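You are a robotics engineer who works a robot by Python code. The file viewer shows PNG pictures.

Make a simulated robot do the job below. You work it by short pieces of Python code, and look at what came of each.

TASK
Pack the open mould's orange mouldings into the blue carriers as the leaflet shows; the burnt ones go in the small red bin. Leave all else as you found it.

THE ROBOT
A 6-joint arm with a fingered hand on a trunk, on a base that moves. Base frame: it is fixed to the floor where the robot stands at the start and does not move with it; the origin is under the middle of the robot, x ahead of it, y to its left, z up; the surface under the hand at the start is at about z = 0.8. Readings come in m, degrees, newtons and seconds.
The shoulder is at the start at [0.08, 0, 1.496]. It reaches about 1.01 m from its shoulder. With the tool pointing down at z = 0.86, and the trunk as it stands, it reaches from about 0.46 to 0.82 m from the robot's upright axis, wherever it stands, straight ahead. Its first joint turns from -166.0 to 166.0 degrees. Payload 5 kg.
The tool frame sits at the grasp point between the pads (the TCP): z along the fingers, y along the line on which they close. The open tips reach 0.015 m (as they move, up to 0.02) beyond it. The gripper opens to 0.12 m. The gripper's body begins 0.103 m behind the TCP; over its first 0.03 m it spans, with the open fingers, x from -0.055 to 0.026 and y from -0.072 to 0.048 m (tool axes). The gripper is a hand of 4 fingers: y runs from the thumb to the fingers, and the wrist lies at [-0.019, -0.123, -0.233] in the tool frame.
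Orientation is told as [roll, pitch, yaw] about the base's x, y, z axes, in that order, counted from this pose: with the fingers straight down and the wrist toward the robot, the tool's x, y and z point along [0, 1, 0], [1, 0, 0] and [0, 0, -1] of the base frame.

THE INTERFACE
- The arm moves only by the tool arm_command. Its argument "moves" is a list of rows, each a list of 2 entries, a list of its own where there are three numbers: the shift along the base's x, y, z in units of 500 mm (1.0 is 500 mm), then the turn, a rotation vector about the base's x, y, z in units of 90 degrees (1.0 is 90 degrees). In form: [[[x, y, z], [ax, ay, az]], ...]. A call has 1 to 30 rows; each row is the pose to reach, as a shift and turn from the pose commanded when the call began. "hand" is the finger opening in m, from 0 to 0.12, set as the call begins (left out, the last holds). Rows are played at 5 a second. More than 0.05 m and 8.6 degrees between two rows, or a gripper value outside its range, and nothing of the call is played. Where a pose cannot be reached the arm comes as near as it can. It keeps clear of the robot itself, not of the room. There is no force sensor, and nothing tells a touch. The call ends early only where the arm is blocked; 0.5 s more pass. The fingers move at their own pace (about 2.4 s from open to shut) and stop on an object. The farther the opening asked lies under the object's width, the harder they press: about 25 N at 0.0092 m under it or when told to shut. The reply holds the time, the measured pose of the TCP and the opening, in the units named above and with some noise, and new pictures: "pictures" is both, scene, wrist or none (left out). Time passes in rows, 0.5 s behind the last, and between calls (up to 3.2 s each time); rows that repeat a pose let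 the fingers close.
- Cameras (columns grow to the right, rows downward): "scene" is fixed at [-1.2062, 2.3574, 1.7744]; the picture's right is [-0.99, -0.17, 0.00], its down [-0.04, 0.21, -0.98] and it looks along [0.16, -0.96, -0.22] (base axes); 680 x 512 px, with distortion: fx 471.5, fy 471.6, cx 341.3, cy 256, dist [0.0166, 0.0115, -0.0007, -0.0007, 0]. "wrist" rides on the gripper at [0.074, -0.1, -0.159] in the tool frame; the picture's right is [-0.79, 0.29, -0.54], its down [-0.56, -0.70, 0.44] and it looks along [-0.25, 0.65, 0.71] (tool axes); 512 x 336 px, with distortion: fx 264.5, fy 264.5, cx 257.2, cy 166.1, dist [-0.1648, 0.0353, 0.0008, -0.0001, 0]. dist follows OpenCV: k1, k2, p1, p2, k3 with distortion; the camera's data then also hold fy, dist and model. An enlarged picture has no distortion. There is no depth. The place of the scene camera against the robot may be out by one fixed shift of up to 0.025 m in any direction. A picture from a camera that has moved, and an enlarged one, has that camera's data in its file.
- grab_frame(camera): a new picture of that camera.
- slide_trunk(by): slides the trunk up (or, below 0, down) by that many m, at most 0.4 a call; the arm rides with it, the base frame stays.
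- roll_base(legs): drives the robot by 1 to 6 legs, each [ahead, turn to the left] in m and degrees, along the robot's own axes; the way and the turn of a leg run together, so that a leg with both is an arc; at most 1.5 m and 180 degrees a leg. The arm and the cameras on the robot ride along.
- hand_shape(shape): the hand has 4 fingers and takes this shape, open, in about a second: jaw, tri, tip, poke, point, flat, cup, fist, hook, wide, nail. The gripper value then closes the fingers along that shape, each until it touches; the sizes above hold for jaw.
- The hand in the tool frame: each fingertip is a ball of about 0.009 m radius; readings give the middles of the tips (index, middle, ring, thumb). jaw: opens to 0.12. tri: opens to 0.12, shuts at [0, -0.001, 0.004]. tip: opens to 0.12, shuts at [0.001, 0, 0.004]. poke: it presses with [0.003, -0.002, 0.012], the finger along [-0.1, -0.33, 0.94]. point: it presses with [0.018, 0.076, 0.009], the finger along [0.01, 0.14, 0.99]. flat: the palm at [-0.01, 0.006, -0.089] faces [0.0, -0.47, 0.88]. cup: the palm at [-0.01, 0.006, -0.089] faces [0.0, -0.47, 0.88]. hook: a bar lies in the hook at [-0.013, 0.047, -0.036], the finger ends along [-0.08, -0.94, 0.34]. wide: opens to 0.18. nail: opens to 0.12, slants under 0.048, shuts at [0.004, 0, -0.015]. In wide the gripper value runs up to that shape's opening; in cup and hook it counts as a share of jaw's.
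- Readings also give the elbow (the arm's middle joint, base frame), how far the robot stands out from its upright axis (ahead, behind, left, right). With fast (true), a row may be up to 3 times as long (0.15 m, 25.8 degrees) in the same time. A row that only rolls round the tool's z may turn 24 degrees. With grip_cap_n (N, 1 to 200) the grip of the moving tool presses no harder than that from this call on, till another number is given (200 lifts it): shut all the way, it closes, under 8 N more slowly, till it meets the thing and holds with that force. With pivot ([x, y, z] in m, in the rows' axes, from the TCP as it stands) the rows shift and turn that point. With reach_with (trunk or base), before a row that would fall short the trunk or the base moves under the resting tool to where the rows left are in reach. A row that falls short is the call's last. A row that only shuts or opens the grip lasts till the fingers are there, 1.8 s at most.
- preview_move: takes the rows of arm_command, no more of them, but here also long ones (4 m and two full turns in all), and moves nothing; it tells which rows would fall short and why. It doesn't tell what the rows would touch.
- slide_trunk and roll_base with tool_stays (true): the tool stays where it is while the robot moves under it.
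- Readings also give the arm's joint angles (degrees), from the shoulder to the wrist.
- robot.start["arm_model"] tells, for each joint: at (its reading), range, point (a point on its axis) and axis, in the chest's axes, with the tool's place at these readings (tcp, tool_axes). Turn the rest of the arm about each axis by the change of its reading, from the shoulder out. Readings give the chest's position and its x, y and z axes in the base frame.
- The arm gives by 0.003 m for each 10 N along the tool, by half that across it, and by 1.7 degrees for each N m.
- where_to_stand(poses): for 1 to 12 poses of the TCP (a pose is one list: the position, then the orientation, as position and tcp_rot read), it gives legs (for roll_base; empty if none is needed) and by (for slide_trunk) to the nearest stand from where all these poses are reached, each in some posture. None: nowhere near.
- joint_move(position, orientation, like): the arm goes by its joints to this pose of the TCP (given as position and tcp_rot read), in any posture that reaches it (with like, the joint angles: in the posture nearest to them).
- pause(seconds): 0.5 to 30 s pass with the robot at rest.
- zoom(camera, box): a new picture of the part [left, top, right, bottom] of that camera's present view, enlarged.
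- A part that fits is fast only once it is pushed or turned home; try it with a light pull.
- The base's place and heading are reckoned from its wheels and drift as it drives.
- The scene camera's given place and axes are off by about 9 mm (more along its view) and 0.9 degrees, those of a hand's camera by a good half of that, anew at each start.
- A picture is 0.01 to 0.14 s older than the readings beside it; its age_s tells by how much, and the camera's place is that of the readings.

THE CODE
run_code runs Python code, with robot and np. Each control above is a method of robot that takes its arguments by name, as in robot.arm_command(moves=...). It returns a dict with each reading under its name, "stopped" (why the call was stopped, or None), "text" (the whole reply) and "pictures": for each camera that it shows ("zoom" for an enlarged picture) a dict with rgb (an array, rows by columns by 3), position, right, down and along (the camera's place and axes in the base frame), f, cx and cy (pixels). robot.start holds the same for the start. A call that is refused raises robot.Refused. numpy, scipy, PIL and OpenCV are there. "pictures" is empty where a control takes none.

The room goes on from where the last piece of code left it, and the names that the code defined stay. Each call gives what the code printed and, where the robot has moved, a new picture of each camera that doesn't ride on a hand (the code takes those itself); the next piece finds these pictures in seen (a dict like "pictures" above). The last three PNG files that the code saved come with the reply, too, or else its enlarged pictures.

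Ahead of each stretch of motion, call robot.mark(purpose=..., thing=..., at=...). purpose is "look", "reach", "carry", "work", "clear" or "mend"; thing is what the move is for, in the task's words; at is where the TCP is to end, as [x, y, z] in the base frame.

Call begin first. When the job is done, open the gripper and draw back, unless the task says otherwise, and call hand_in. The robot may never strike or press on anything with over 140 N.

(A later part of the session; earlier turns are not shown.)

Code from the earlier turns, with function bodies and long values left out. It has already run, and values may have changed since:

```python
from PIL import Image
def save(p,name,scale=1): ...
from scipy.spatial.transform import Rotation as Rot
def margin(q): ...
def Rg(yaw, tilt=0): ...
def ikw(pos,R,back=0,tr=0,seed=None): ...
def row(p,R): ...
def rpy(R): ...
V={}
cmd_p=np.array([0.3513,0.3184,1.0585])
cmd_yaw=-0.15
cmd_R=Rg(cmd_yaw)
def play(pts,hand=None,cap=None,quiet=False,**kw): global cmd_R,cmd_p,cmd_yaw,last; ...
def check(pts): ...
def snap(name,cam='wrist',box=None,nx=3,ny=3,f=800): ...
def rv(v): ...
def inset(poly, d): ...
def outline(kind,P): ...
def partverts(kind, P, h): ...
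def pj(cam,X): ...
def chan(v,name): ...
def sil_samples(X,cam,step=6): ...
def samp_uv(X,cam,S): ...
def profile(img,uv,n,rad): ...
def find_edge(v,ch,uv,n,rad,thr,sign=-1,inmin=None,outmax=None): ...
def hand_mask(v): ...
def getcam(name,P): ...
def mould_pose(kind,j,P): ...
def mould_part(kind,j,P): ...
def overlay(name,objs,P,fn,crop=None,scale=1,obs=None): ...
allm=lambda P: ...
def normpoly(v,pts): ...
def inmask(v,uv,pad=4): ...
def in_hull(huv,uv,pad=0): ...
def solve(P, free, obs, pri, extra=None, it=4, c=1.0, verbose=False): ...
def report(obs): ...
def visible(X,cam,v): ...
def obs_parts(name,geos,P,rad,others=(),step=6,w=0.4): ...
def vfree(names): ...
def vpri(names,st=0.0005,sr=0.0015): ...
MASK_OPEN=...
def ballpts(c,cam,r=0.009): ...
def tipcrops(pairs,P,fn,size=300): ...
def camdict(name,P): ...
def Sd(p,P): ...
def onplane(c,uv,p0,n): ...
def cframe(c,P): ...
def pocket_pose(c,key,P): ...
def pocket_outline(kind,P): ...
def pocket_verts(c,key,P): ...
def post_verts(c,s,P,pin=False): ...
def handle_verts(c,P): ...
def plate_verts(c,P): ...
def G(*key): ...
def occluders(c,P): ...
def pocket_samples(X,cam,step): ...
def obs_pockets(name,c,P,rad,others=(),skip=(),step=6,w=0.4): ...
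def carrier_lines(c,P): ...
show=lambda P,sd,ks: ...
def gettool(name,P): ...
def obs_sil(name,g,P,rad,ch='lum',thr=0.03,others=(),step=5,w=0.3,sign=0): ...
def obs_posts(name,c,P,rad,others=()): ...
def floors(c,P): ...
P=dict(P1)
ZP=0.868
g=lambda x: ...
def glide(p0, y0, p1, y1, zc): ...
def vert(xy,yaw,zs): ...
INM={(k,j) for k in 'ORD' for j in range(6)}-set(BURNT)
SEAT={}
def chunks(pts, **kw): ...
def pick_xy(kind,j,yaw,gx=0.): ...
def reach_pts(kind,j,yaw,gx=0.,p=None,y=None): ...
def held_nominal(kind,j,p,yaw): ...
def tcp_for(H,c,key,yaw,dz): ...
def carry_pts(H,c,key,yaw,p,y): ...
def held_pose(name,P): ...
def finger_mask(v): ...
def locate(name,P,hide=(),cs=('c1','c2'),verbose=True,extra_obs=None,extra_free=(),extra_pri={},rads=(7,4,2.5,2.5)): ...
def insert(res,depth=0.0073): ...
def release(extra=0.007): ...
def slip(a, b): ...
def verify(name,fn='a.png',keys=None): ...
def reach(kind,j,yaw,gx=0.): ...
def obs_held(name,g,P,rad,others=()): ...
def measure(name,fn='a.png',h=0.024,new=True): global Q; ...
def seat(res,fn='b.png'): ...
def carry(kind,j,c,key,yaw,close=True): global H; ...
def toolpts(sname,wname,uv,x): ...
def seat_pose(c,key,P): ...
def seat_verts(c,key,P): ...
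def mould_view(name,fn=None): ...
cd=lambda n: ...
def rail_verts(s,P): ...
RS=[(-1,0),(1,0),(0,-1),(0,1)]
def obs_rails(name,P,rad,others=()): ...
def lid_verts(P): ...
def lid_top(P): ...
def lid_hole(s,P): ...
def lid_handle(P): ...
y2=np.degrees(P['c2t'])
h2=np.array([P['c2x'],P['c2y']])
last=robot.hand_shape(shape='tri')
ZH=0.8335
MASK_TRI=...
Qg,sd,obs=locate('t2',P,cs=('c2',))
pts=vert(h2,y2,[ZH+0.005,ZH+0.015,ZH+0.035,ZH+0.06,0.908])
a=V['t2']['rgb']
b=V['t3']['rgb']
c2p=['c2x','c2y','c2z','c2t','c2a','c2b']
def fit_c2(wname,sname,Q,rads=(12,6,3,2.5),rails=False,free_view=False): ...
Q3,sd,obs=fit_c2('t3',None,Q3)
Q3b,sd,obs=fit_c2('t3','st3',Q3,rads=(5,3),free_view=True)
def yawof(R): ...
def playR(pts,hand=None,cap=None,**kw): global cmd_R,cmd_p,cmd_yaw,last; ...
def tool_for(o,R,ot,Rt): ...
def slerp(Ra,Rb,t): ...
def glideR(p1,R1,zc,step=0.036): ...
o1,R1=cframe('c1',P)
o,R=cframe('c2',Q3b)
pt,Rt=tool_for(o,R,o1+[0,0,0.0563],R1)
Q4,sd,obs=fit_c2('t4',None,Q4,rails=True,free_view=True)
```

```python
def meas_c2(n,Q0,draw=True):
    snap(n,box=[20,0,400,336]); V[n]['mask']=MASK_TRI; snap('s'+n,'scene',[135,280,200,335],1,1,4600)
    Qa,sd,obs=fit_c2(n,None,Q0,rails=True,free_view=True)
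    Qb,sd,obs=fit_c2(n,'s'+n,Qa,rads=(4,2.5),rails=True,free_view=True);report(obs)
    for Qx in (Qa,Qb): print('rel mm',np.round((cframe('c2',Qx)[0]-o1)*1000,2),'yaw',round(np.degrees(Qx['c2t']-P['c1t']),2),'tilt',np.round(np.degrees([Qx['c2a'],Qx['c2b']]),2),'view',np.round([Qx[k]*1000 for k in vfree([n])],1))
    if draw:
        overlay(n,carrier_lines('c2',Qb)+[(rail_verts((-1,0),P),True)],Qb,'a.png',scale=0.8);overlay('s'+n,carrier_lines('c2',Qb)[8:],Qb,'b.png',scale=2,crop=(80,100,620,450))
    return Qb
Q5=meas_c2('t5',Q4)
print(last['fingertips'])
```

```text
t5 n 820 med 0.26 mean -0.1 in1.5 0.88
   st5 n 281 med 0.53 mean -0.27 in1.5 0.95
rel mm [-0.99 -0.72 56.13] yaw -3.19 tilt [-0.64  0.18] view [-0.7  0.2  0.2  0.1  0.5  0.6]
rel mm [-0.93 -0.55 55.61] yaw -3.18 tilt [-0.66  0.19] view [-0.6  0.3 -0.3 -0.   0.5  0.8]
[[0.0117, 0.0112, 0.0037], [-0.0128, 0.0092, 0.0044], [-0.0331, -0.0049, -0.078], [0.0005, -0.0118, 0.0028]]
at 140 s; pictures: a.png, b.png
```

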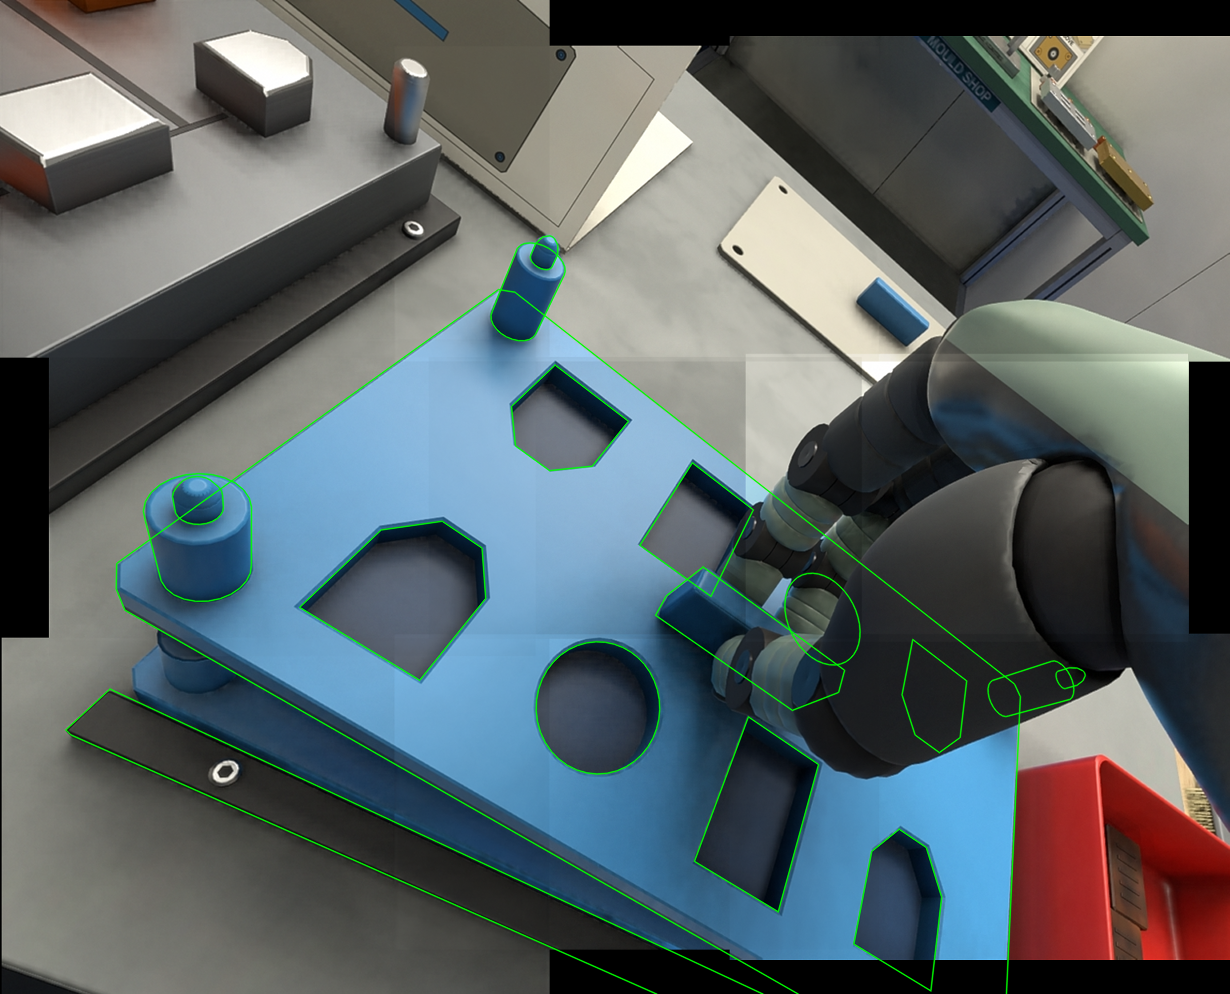

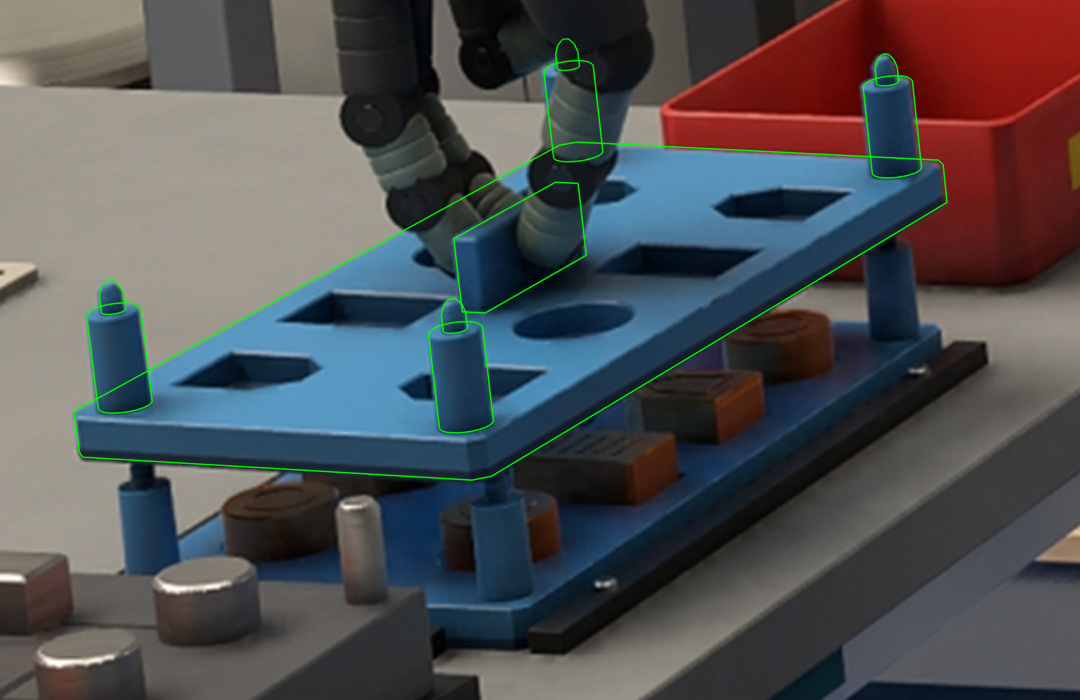

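```python
o,R=cframe('c2',Q5)
pt,Rt=tool_for(o,R,o1+[0,0,0.0553],R1)
p0,R0_=cmd_p.copy(),cmd_R.copy()
playR([(p0+(pt-p0)*t,slerp(R0_,Rt,t)) for t in (0.15,0.45,0.8,1.0)])
Q6=dict(Q5);Q6.update(c2x=o1[0],c2y=o1[1],c2z=o1[2]+0.0553,c2t=P['c1t'],c2a=0,c2b=0)
Q6=meas_c2('t6',Q6)
```

```text
t 141.5 cmd [ 0.3162 -0.1989  0.8902] [-0.06 -1.61  3.45] err mm [ 0.5  0.1 -0.5] [-0.3, -1.4, 3.5] w 0.0048 J [40.6, -5.1, 0.0, 97.3, 28.4, -65.3, -50.2] chest [-0.1515, -0.0003, 1.5539]
   t6 n 787 med 0.25 mean -0.08 in1.5 0.9
   st6 n 297 med 0.49 mean -0.25 in1.5 0.94
rel mm [ 0.33 -0.42 55.82] yaw 0.55 tilt [0.05 0.44] view [-0.2 -0.1  0.2 -0.   0.3  0.4]
rel mm [ 0.35 -0.39 55.81] yaw 0.55 tilt [0.04 0.44] view [-0.2 -0.   0.2 -0.1  0.4  0.4]
at 141 s; pictures: scene, a.png, b.png
```

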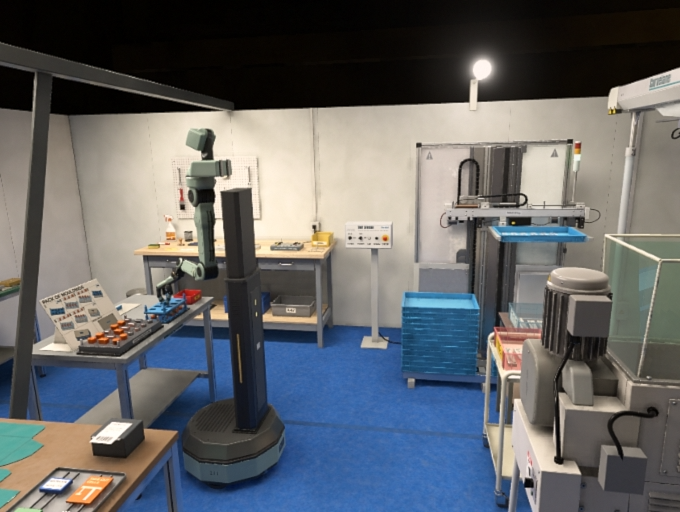

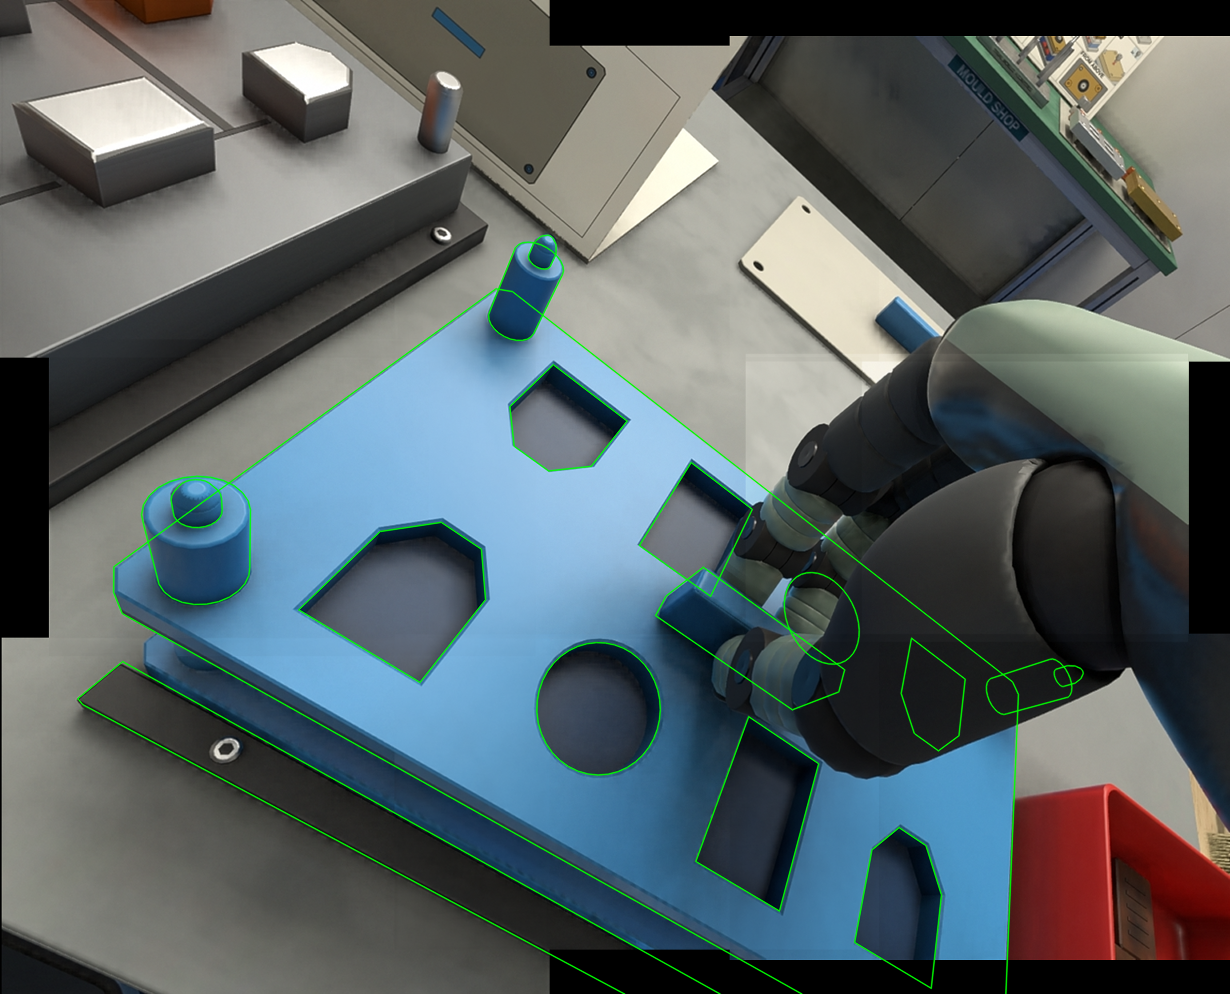

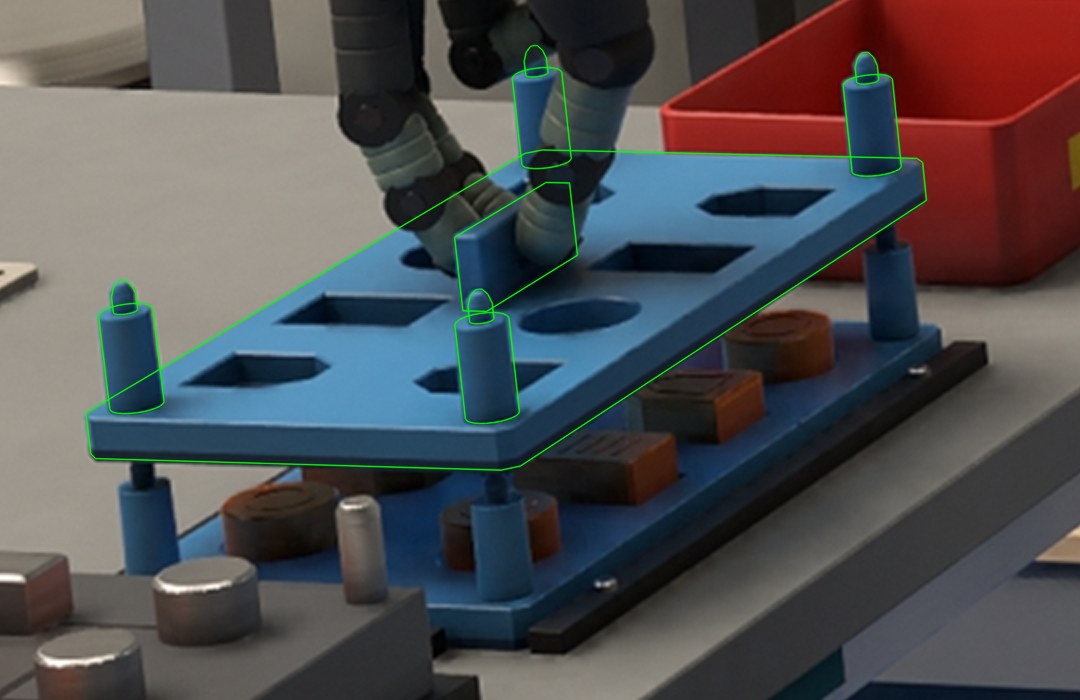

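```python
o,R=cframe('c2',Q6)
pts=[tool_for(o,R,o1+[0,0,z],R1) for z in (0.0545,0.053,0.0505,0.0475,0.0448,0.0428)]
playR(pts)
Q7=dict(Q6);Q7.update(c2x=o1[0],c2y=o1[1],c2z=o1[2]+0.043,c2t=P['c1t'],c2a=0,c2b=0)
Q7=meas_c2('t7',Q7); print(last['fingertips'])
```

```text
t 143.0 cmd [ 0.3157 -0.1985  0.8772] [-0.12 -2.05  2.91] err mm [-0.1 -0.2  1.4] [-0.3, -2.1, 2.9] w 0.0048 J [40.9, -5.2, 0.0, 95.2, 29.2, -62.9, -51.2] chest [-0.1513, 0.0002, 1.5546]
   t7 n 778 med 0.21 mean 0.13 in1.5 0.95
   st7 n 303 med 0.78 mean -0.32 in1.5 0.89
rel mm [ 0.33 -0.22 42.49] yaw 0.13 tilt [-0.03 -0.03] view [ 0.1 -0.1 -0.1 -0.  -0.1 -0.3]
rel mm [ 0.17 -0.55 43.51] yaw 0.12 tilt [-0.01 -0.03] view [-0.1 -0.5  0.9  0.  -0.  -0.5]
[[0.0117, 0.0112, 0.0037], [-0.0128, 0.0092, 0.0044], [-0.0331, -0.0049, -0.078], [0.0, -0.0129, 0.0028]]
at 143 s; pictures: scene, a.png, b.png
```

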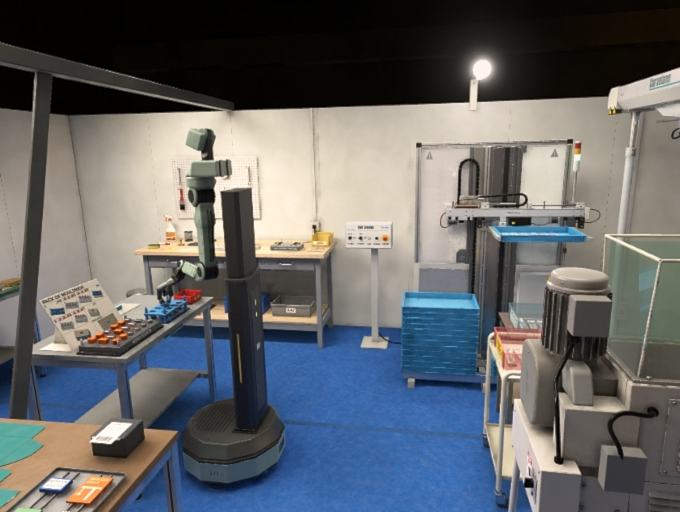

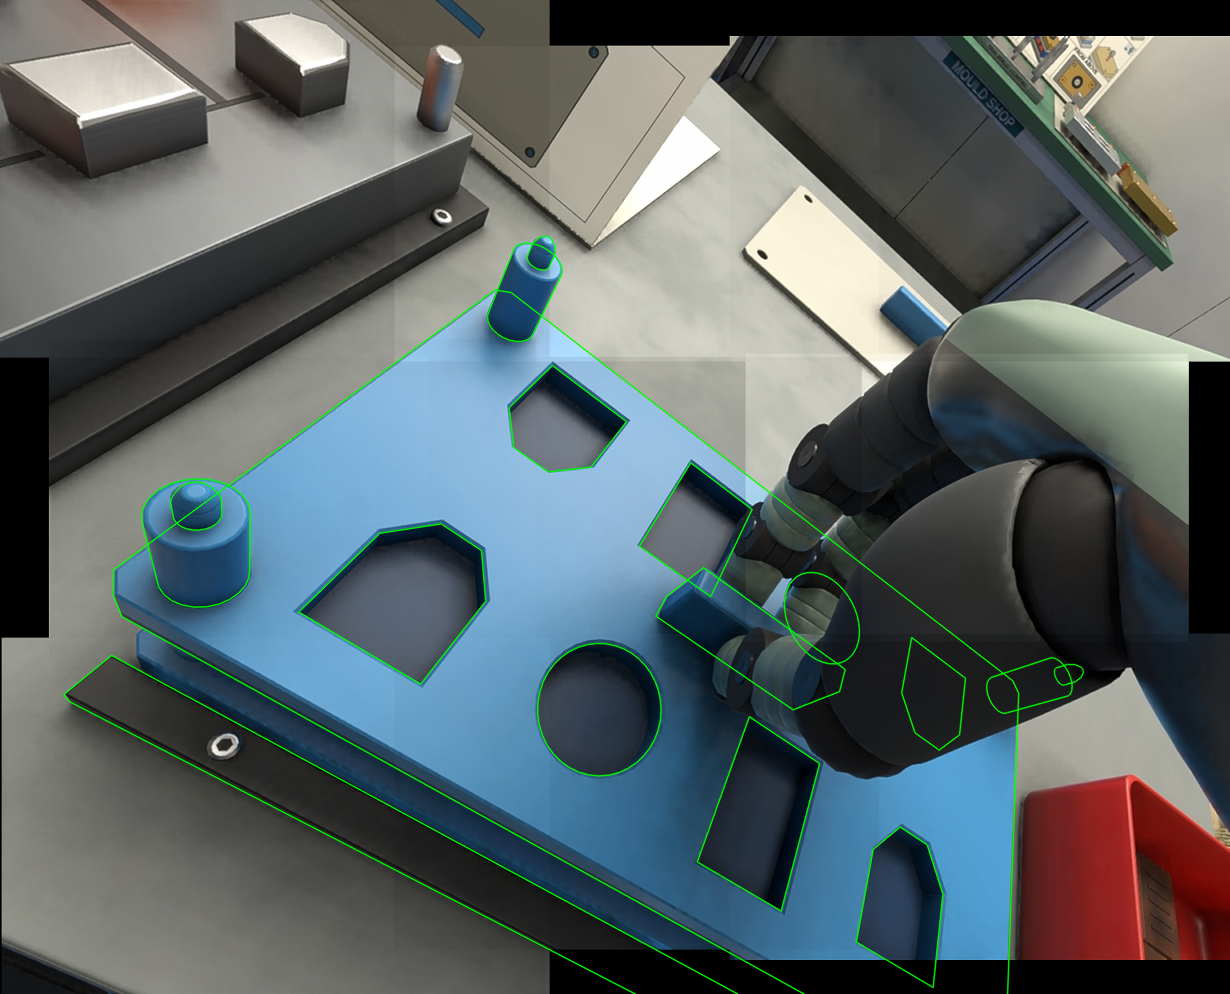

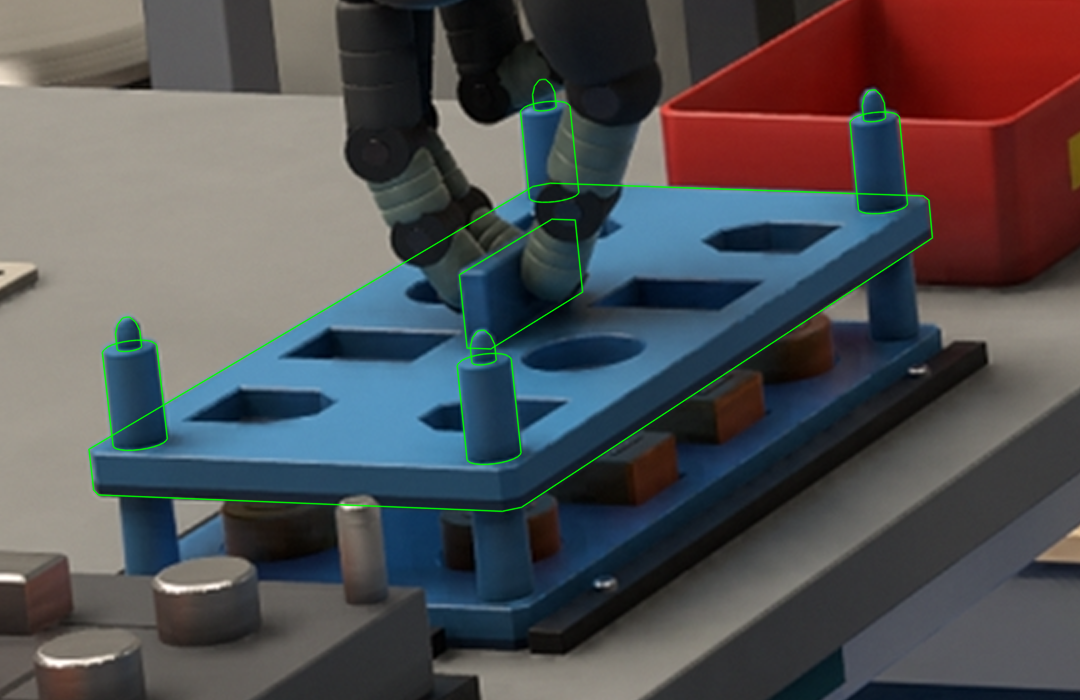

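```python
robot.mark(purpose='clear',thing='second blue carrier on the first',at=[cmd_p[0],cmd_p[1],0.93])
p0,Ra=cmd_p.copy(),cmd_R.copy()
playR([(p0,Ra),(p0+[0,0,0.01],Ra),(p0+[0,0,0.03],slerp(Ra,Rg(0),0.5)),(np.array([p0[0],p0[1],0.93]),Rg(0))],hand=0.024)
cmd_yaw=0.
last=robot.hand_shape(shape='tip')
snap('t8',box=[20,0,400,336]); V['t8']['mask']=MASK_OPEN; snap('st8','scene',[135,280,200,335],1,1,4600)
Q8=dict(Q7)
for rad in (8,4,2.5,2.5):
    obs=obs_pockets('t8','c2',Q8,rad)+obs_rails('t8',Q8,min(rad,6),others=[plate_verts('c2',Q8)]+occluders('c2',Q8))+obs_pockets('st8','c2',Q8,min(rad,3),w=0.2)
    if rad<5: obs+=obs_posts('t8','c2',Q8,rad)+[dict(o,w=0.2) for o in obs_posts('st8','c2',Q8,rad)]
    Q8,sd=solve(Q8,c2p+vfree(['t8']),obs,vpri(['t8'],0.0007,0.0015),c=min(2,rad/3),it=2)
report(obs);print('rel mm',np.round((cframe('c2',Q8)[0]-o1)*1000,2),'yaw',round(np.degrees(Q8['c2t']-P['c1t']),2),'tilt',np.round(np.degrees([Q8['c2a'],Q8['c2b']]),2),'view',np.round([Q8[k]*1000 for k in vfree(['t8'])],1))
overlay('t8',carrier_lines('c2',Q8),Q8,'a.png',scale=0.8);overlay('st8',[],Q8,'b.png',scale=2,crop=(80,100,620,450))
```

```text
t 145.3 cmd [ 0.3157 -0.1985  0.93  ] [0. 0. 0.] err mm [-0.6  0.3 -1.2] [-0.1, -0.2, -0.2] w 0.0265 J [39.3, -5.6, 0.0, 104.9, 23.8, -70.3, -41.5] chest [-0.1512, 0.0002, 1.5545]
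   t8 n 694 med 0.24 mean 0.09 in1.5 0.96
   st8 n 323 med 0.4 mean -0.26 in1.5 0.95
rel mm [ 0.21 -0.65 44.07] yaw 0.22 tilt [-0.01  0.02] view [-0.6 -0.5 -0.5 -0.4  0.5 -0. ]
at 147 s; pictures: scene, a.png, b.png
```

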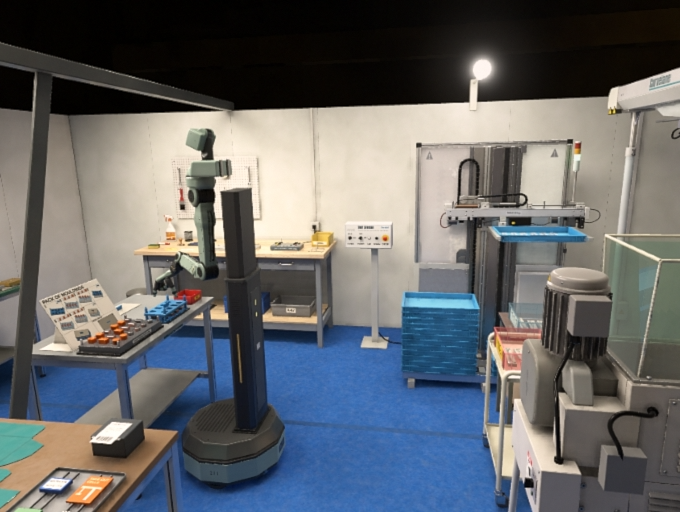

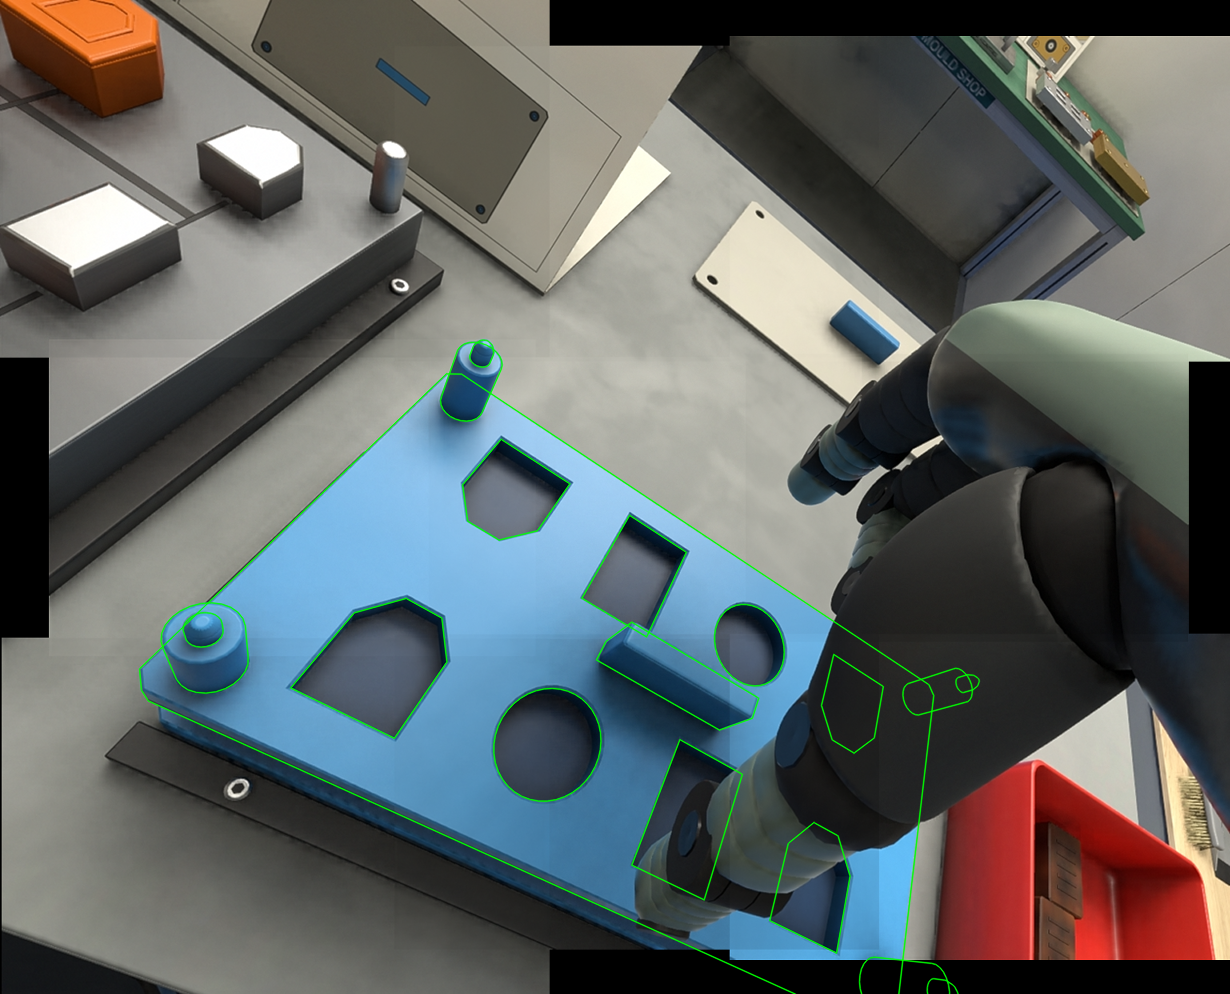

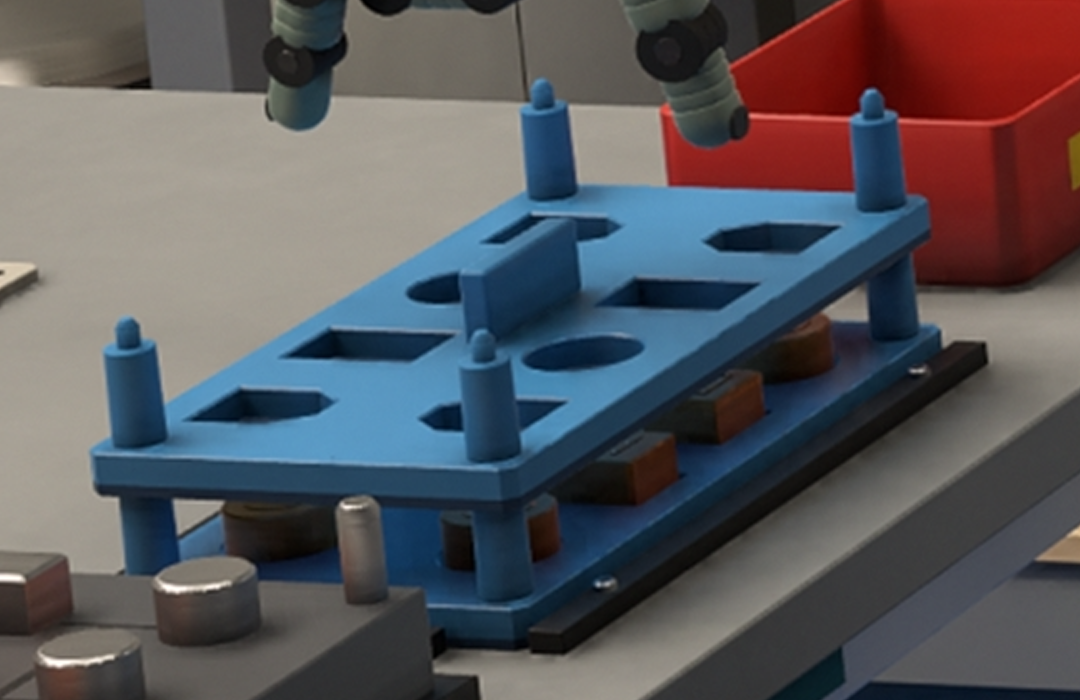

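```python
P.update({k:Q8[k] for k in c2p}); P.update(c2a=0.,c2b=0.,c2z=P['c1z']+0.044,plt=0.014)
SEAT1=dict(SEAT); SEAT.clear(); CS=('c2',)
src8=r'''
def zcruise(y): return float(np.interp(y,[0.0,0.13],[0.932,0.906]))
def glide2(p0,y0,p1,y1,relax=0.):
    p0=np.array(p0,float);p1=np.array(p1,float)
    for n in range(3,30):
        v=np.ones(n); v[0]=v[-1]=0.5
        if n>5: v[1]=v[-2]=0.9
        s=np.cumsum(v)/v.sum(); t=np.arange(1,n+1)/n; k=np.arange(1,n+1)
        xy=p0[:2]+(p1-p0)[:2]*s[:,None]; zc=np.array([zcruise(q[1]) for q in xy])
        a=np.clip(k/1.5,0,1); b=np.clip((n-k)/2.0,0,1)
        z=np.where(k<=n/2,p0[2]+(zc-p0[2])*a,p1[2]+(zc-p1[2])*b)
        pts=np.c_[xy,z]; yw=y0+(y1-y0)*t+relax*np.sin(np.pi*t)
        if np.linalg.norm(np.diff(np.r_[[p0],pts],axis=0),axis=1).max()<=0.0485 and np.abs(np.diff(np.r_[y0,yw])).max()<=8.5: break
    return list(zip(pts,yw))
def reach_pts(kind,j,yaw,gx=0.,p=None,y=None):
    xy=pick_xy(kind,j,yaw,gx); p=cmd_p if p is None else p; y=cmd_yaw if y is None else y
    return glide2(p,y,[xy[0],xy[1],0.897],yaw)+vert(xy,yaw,[0.881,ZP+0.003,ZP])
def carry_pts(H,c,key,yaw,p,y):
    q=tcp_for(H,c,key,yaw,0.004); zt=q[2]+0.042
    up=vert(p,y,[ZP+0.008,ZP+0.019,ZP+0.033])
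    return up+glide2(up[-1][0],y,[q[0],q[1],zt],yaw)+vert(q,yaw,[(zt+q[2])/2+0.002,q[2]+0.006,q[2]])
def locate(name,P,hide=(),cs=('c2',),verbose=True,extra_obs=None,extra_free=(),extra_pri={},rads=(7,4,2.5,2.5)):
    Q=dict(P); pr={**vpri([name],0.0008,0.002),**extra_pri}
    for rad in rads:
        oth=[seat_verts(c,k,Q) for c,k in SEAT]+[h(Q) for h in hide]+[mould_part(k,j,Q) for k,j in INM]
        obs=obs_pockets(name,'c2',Q,rad,others=oth,skip=[k for cc,k in SEAT])
        obs+=obs_posts(name,'c2',Q,rad,others=oth)
        obs+=[dict(o,w=0.12) for o in obs_rails(name,Q,min(rad,5),others=oth+[plate_verts('c2',Q)]+occluders('c2',Q))]
        if extra_obs: obs+=extra_obs(Q,rad)
        Q,sd=solve(Q,vfree([name])+list(extra_free),obs,pr,c=min(2,rad/3),it=2)
    return Q,sd,obs
'''
exec(src8)
PLAN2=[('D',1,-90,0.0015,'c2',(-1,0),-90),('O',4,-60,0,'c2',(-1,1),-65),('R',3,-90,0,'c2',(-1,2),-90),('D',2,-90,0.0015,'c2',(-1,3),-90),
       ('D',4,90,0,'c2',(1,0),-90),('R',5,-90,0,'c2',(1,1),-90),('O',5,-60,0,'c2',(1,2),-65),('D',5,90,0,'c2',(1,3),-90)]
p,y=cmd_p.copy(),0.
for kind,j,py,gx,c,key,qy in PLAN2:
    a=reach_pts(kind,j,py,gx,p,y); Hn=held_nominal(kind,j,a[-1][0],py); b=carry_pts(Hn,c,key,qy,a[-1][0],py)
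    e=tcp_for(Hn,c,key,qy,-0.0075)
    pts=a+b+[(e,qy)]
    qs=[ikw(pp,Rg(yy),0.1515,0.059) for pp,yy in pts]
    t=robot.preview_move(moves=[row(pp,Rg(yy)) for pp,yy in [(p,y)]+(a[:-1][::-2][::-1]+[a[-1]]+b[::-2][::-1])])['text']
    print(kind,j,len(a),len(b),e,'margin',round(min(margin(q) for q,_ in qs),1),'minJ2',round(min(q[1] for q,_ in qs),1),t.split('\n')[0][:330])
    p,y=e+[0,0,0.052],qy
```

```text
D 1 14 13 [ 0.2798 -0.1127  0.874 ] margin 8.2 minJ2 -10.3 every row is in reach
O 4 13 17 [ 0.2786 -0.171   0.874 ] margin 7.6 minJ2 -14.2 every row is in reach
R 3 13 17 [ 0.2786 -0.2287  0.874 ] margin 3.6 minJ2 -12.4 every row is in reach
D 2 13 17 [ 0.2802 -0.2867  0.874 ] margin 8.1 minJ2 -4.4 every row is in reach
D 4 25 28 [ 0.3503 -0.1125  0.874 ] margin 17.6 minJ2 -13.2 every row is in reach
R 5 14 18 [ 0.3504 -0.1705  0.874 ] margin 4.1 minJ2 3.2 would fall short: row 8, 9 (row 8: the arm is stretched; short by 0.016 m and 0.0 degrees; another posture of the arm reaches the last pose; with reach_with the robot looks for a place from which the rows are in reach)
O 5 15 20 [ 0.3507 -0.2288  0.874 ] margin 7.9 minJ2 -6.6 every row is in reach
D 5 22 28 [ 0.3507 -0.2865  0.874 ] margin 32.2 minJ2 -8.1 every row is in reach
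at 147 s; pictures: scene
```

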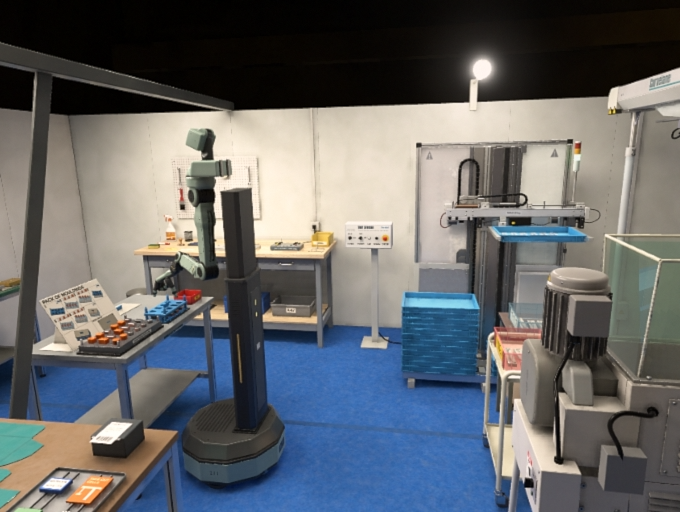

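```python
def seat(res,fn='b.png'):
    n=res['name']; insert(res,0.0076)
    v=snap(n+'b',box=[60,20,400,336]); s=slip(n,n+'b'); dz=last['position'][2]-cmd_p[2]
    print('slip px',s,'dz',round(dz*1000,1))
    if np.abs(s).max()>3 or dz>0.003:
        overlay(n+'b',[],P,fn,crop=(300,300,1100,1000)); raise RuntimeError('not in')
    release()
    return verify(n+'v',fn)
reach('D',1,-90,0.0015)
carry('D',1,'c2',(-1,0),-90)
res=measure('q1');print(res['good'])
snap('sq1','scene',[140,290,190,328],1,1,6000); save(V['sq1'],'b.png',1.6)
```

```text
t 149.7 cmd [0.4196 0.0978 0.868 ] -90 err mm [ 0.4  0.7 -0.5] [0.1, 0.1, -89.9] w 0.0411 tips [0.0007, 0.0278, 0.0037] [0.0005, -0.0297, 0.0032] J [-25.2, 22.5, 0.0, 58.5, -33.3, -97.2, 115.6] chest [-0.1509, 0.0004, 1.5546]
t 154.1 cmd [ 0.2798 -0.1127  0.8855] -90 err mm [ 0.6 -1.7  1.2] [0.1, 0.1, -89.8] w 0.0274 tips [0.001, 0.0209, 0.0042] [-0.0003, -0.0216, 0.0028] J [-1.9, -6.6, 0.0, 98.7, -36.9, -92.6, 90.2] chest [-0.1512, 0.0001, 1.5546]
q1 bottom-pocket mm [ 0.93 -0.08  4.67] yaw 0.53 tilt [-0.73 -0.15] fit (79, 0.33) (773, 0.27) view [ 0.5  0.2  1.  -1.1 -0.6  0.1] held [  0.2   0.4   0.3  -0.7  11.  -12.2]
True
at 154 s; pictures: scene, a.png, b.png
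```

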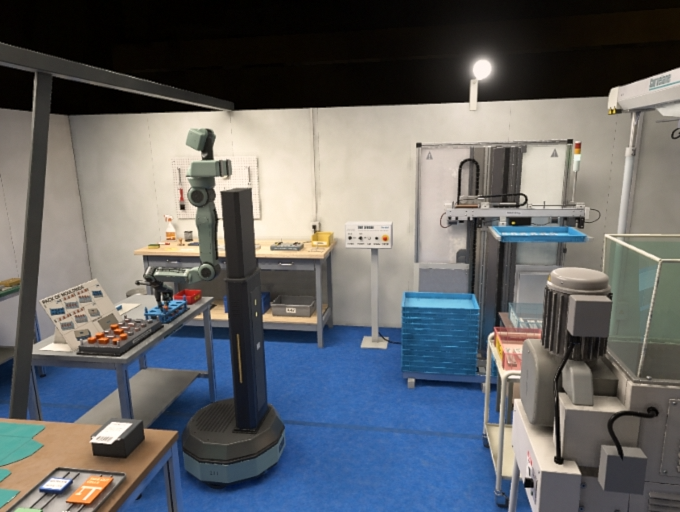

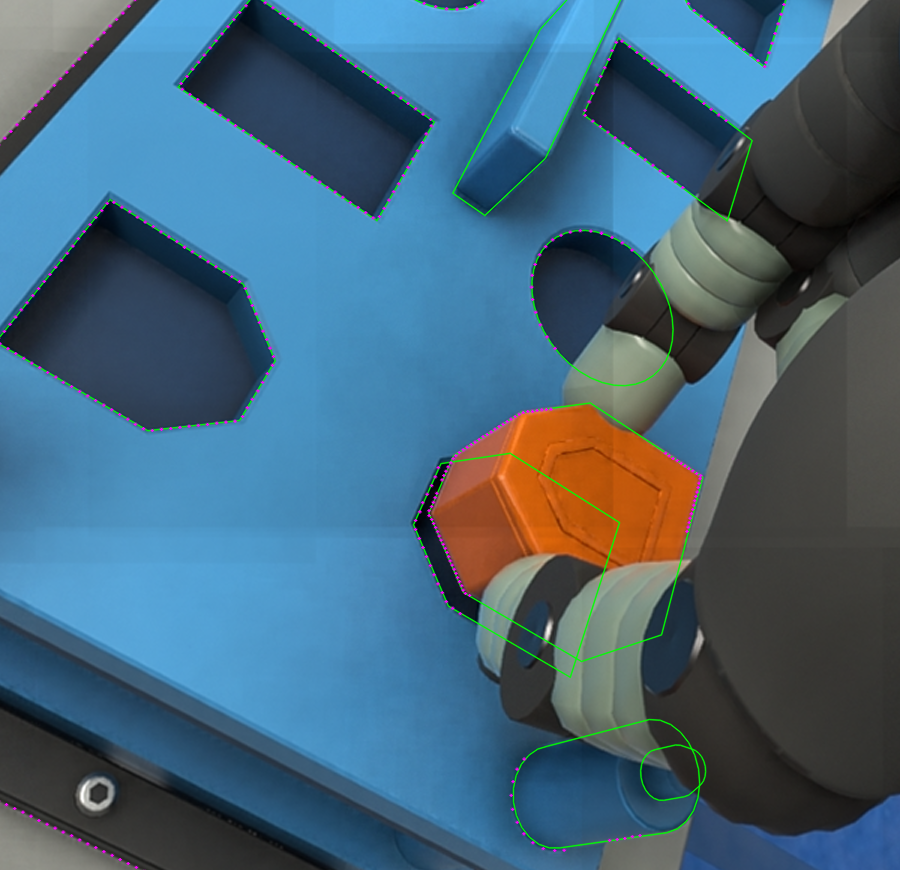

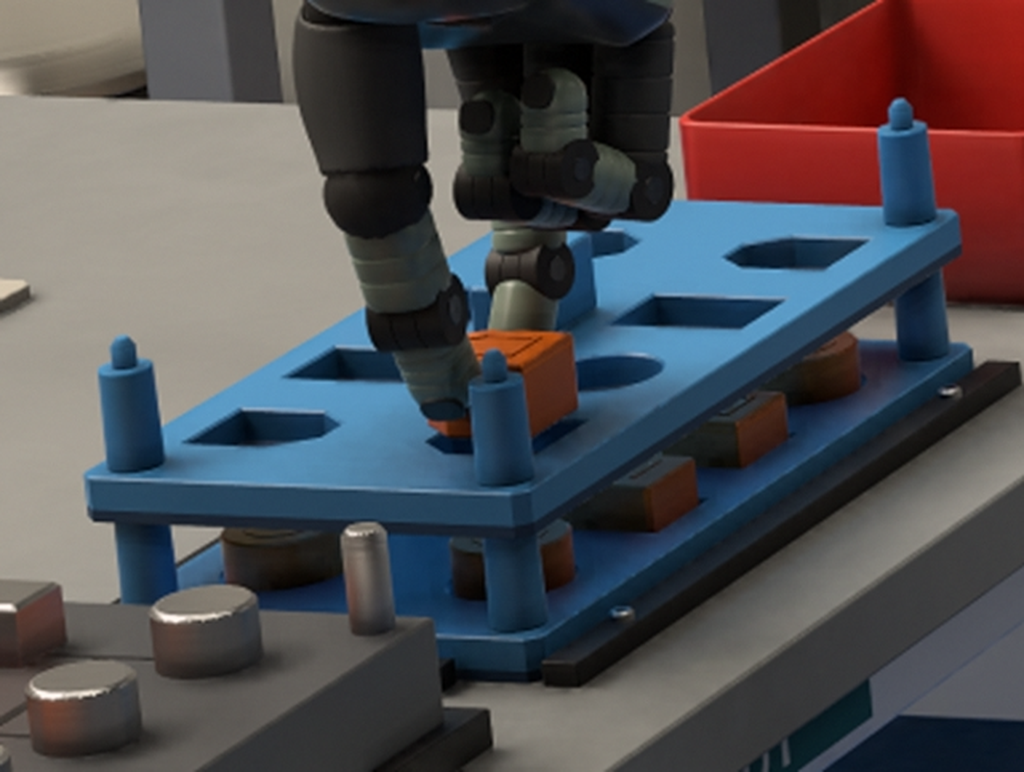

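```python
seat(res)
reach('O',4,-60)
carry('O',4,'c2',(-1,1),-68)
res=measure('q2');print(res['good'])
```

```text
t 155.3 cmd [ 0.2789 -0.1126  0.8732] -90.53 err mm [ 0.4 -0.6  0.6] [0.1, 0.1, -90.5] w 0.0278 tips [0.001, 0.0209, 0.0042] [0.0007, -0.0218, 0.0028] J [-1.9, -6.5, 0.0, 96.4, -36.9, -91.1, 91.9] chest [-0.1511, 0.0002, 1.5546]
slip px [-1 -1] dz 0.6
t 157.4 cmd [ 0.2789 -0.1126  0.9252] -90.53 err mm [-0.4  0.4  0.4] [0.2, 0.1, -90.4] w 0.0392 tips [0.0002, 0.0283, 0.0039] [-0.0011, -0.0294, 0.0027] J [-2.1, -6.9, 0.0, 105.6, -37.3, -98.2, 86.7] chest [-0.1512, 0.0002, 1.5545]
  seat ('c2', (-1, 0)) D mm [ 0.2 -0.2  0.4] deg [-0.  -0.1 -0.5] n 56 0.13
q1v view [-0.2  0.8  1.1 -0.3 -1.3  0.3] n 735 0.31
t 160.2 cmd [0.2825 0.2776 0.868 ] -60 err mm [ 0.2  0.1 -0.3] [-0.1, 0.0, -59.9] w 0.046 tips [0.0004, 0.0316, 0.0052] [-0.0004, -0.0334, 0.003] J [-53.8, 13.2, 0.0, 72.0, -34.1, -100.1, 112.0] chest [-0.1512, 0.0006, 1.5546]
t 165.4 cmd [ 0.2786 -0.1709  0.8855] -68 err mm [ 0.1 -1.   0.5] [-0.1, -0.1, -67.9] w 0.0306 tips [0.0013, 0.0239, 0.0043] [-0.0004, -0.0233, 0.0032] J [12.5, -12.1, 0.0, 103.6, -31.6, -71.3, 60.2] chest [-0.1511, 0.0002, 1.5546]
q2 bottom-pocket mm [ 1.35 -0.6   4.38] yaw 0.0 tilt [ 0.17 -0.1 ] fit (72, 0.19) (608, 0.19) view [ 0.1 -0.2  0.3  0.6 -0.3 -1. ] held [ 1.1  0.9 -0.1  1.8  0.   0.4]
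True
at 165 s; pictures: scene, b.png, a.png
```

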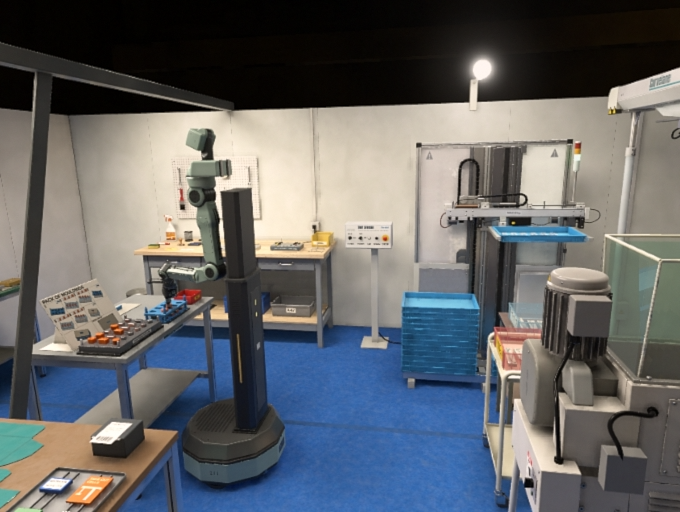

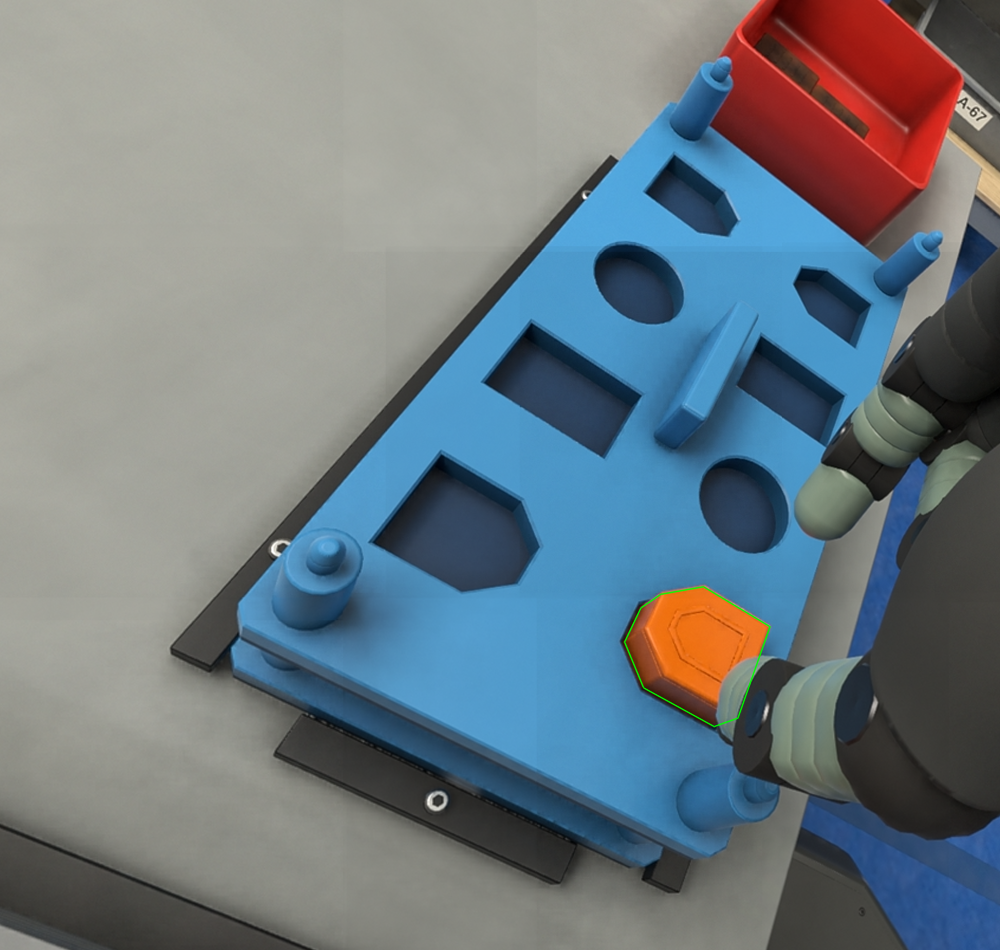

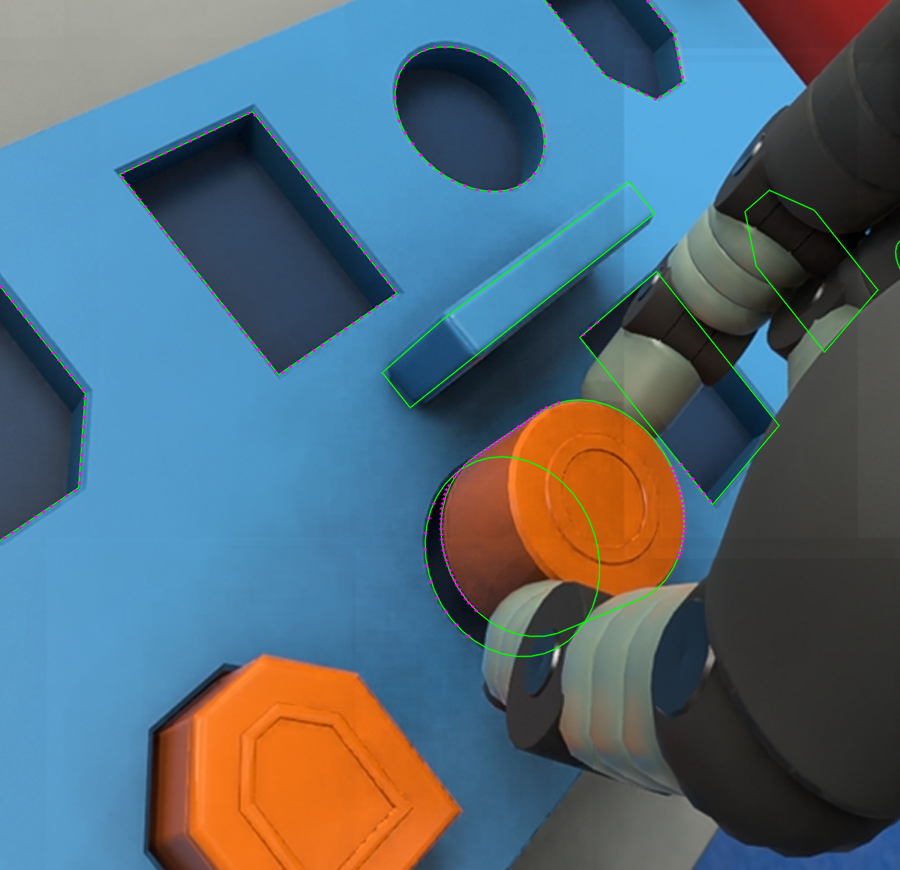

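```python
seat(res)
reach('R',3,-90)
carry('R',3,'c2',(-1,2),-90)
res=measure('q3');print(res['good'])
```

```text
t 166.7 cmd [ 0.2772 -0.1703  0.8735] -68.0 err mm [ 1.  -0.3  0.5] [-0.1, -0.2, -68.0] w 0.0308 tips [0.0013, 0.0239, 0.0043] [-0.0004, -0.0233, 0.0032] J [12.4, -12.1, 0.0, 101.5, -32.0, -69.6, 61.5] chest [-0.1512, 0.0002, 1.5546]
slip px [0 0] dz 0.5
t 168.8 cmd [ 0.2772 -0.1703  0.9255] -68.0 err mm [ 0.3 -1.   0. ] [0.0, -0.2, -67.9] w 0.0413 tips [0.0005, 0.0304, 0.0045] [0.0003, -0.0307, 0.0041] J [12.4, -12.5, 0.0, 110.6, -30.7, -76.9, 56.8] chest [-0.1511, 0.0002, 1.5545]
  seat ('c2', (-1, 0)) D mm [ 0.1 -0.2  1. ] deg [ 0.  -0.1 -0.6] n 104 0.15
  seat ('c2', (-1, 1)) O mm [ 0.   0.  -0.5] deg [-0.  -0.   0.1] n 43 0.35
q2v view [-0.6 -0.4  0.4  0.2 -0.4 -0.3] n 659 0.19
t 171.9 cmd [0.3502 0.2179 0.868 ] -90 err mm [ 0.5 -0.6 -0.4] [0.0, 0.2, -90.0] w 0.0414 tips [0.0005, 0.0304, 0.0045] [0.0003, -0.0307, 0.0041] J [-40.3, 23.8, 0.0, 56.3, -28.2, -104.2, 129.1] chest [-0.1513, 0.0002, 1.5546]
t 177.0 cmd [ 0.2786 -0.2287  0.8855] -90 err mm [-0.6 -0.1 -0.3] [0.0, 0.2, -90.0] w 0.0238 tips [0.0025, 0.0203, 0.0049] [-0.0006, -0.0207, 0.0027] J [17.6, -4.6, 0.0, 96.6, -35.4, -81.2, 74.4] chest [-0.1511, 0.0001, 1.5546]
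q3 bottom-pocket mm [ 0.59 -0.48  4.37] yaw 1.01 tilt [-0.25 -0.45] fit (91, 0.27) (534, 0.19) view [-0.4  0.2  0.2 -0.2 -0.1  0.3] held [  0.9   0.9  -0.2   5.    5.7 -20.5]
True
at 177 s; pictures: scene, b.png, a.png
```

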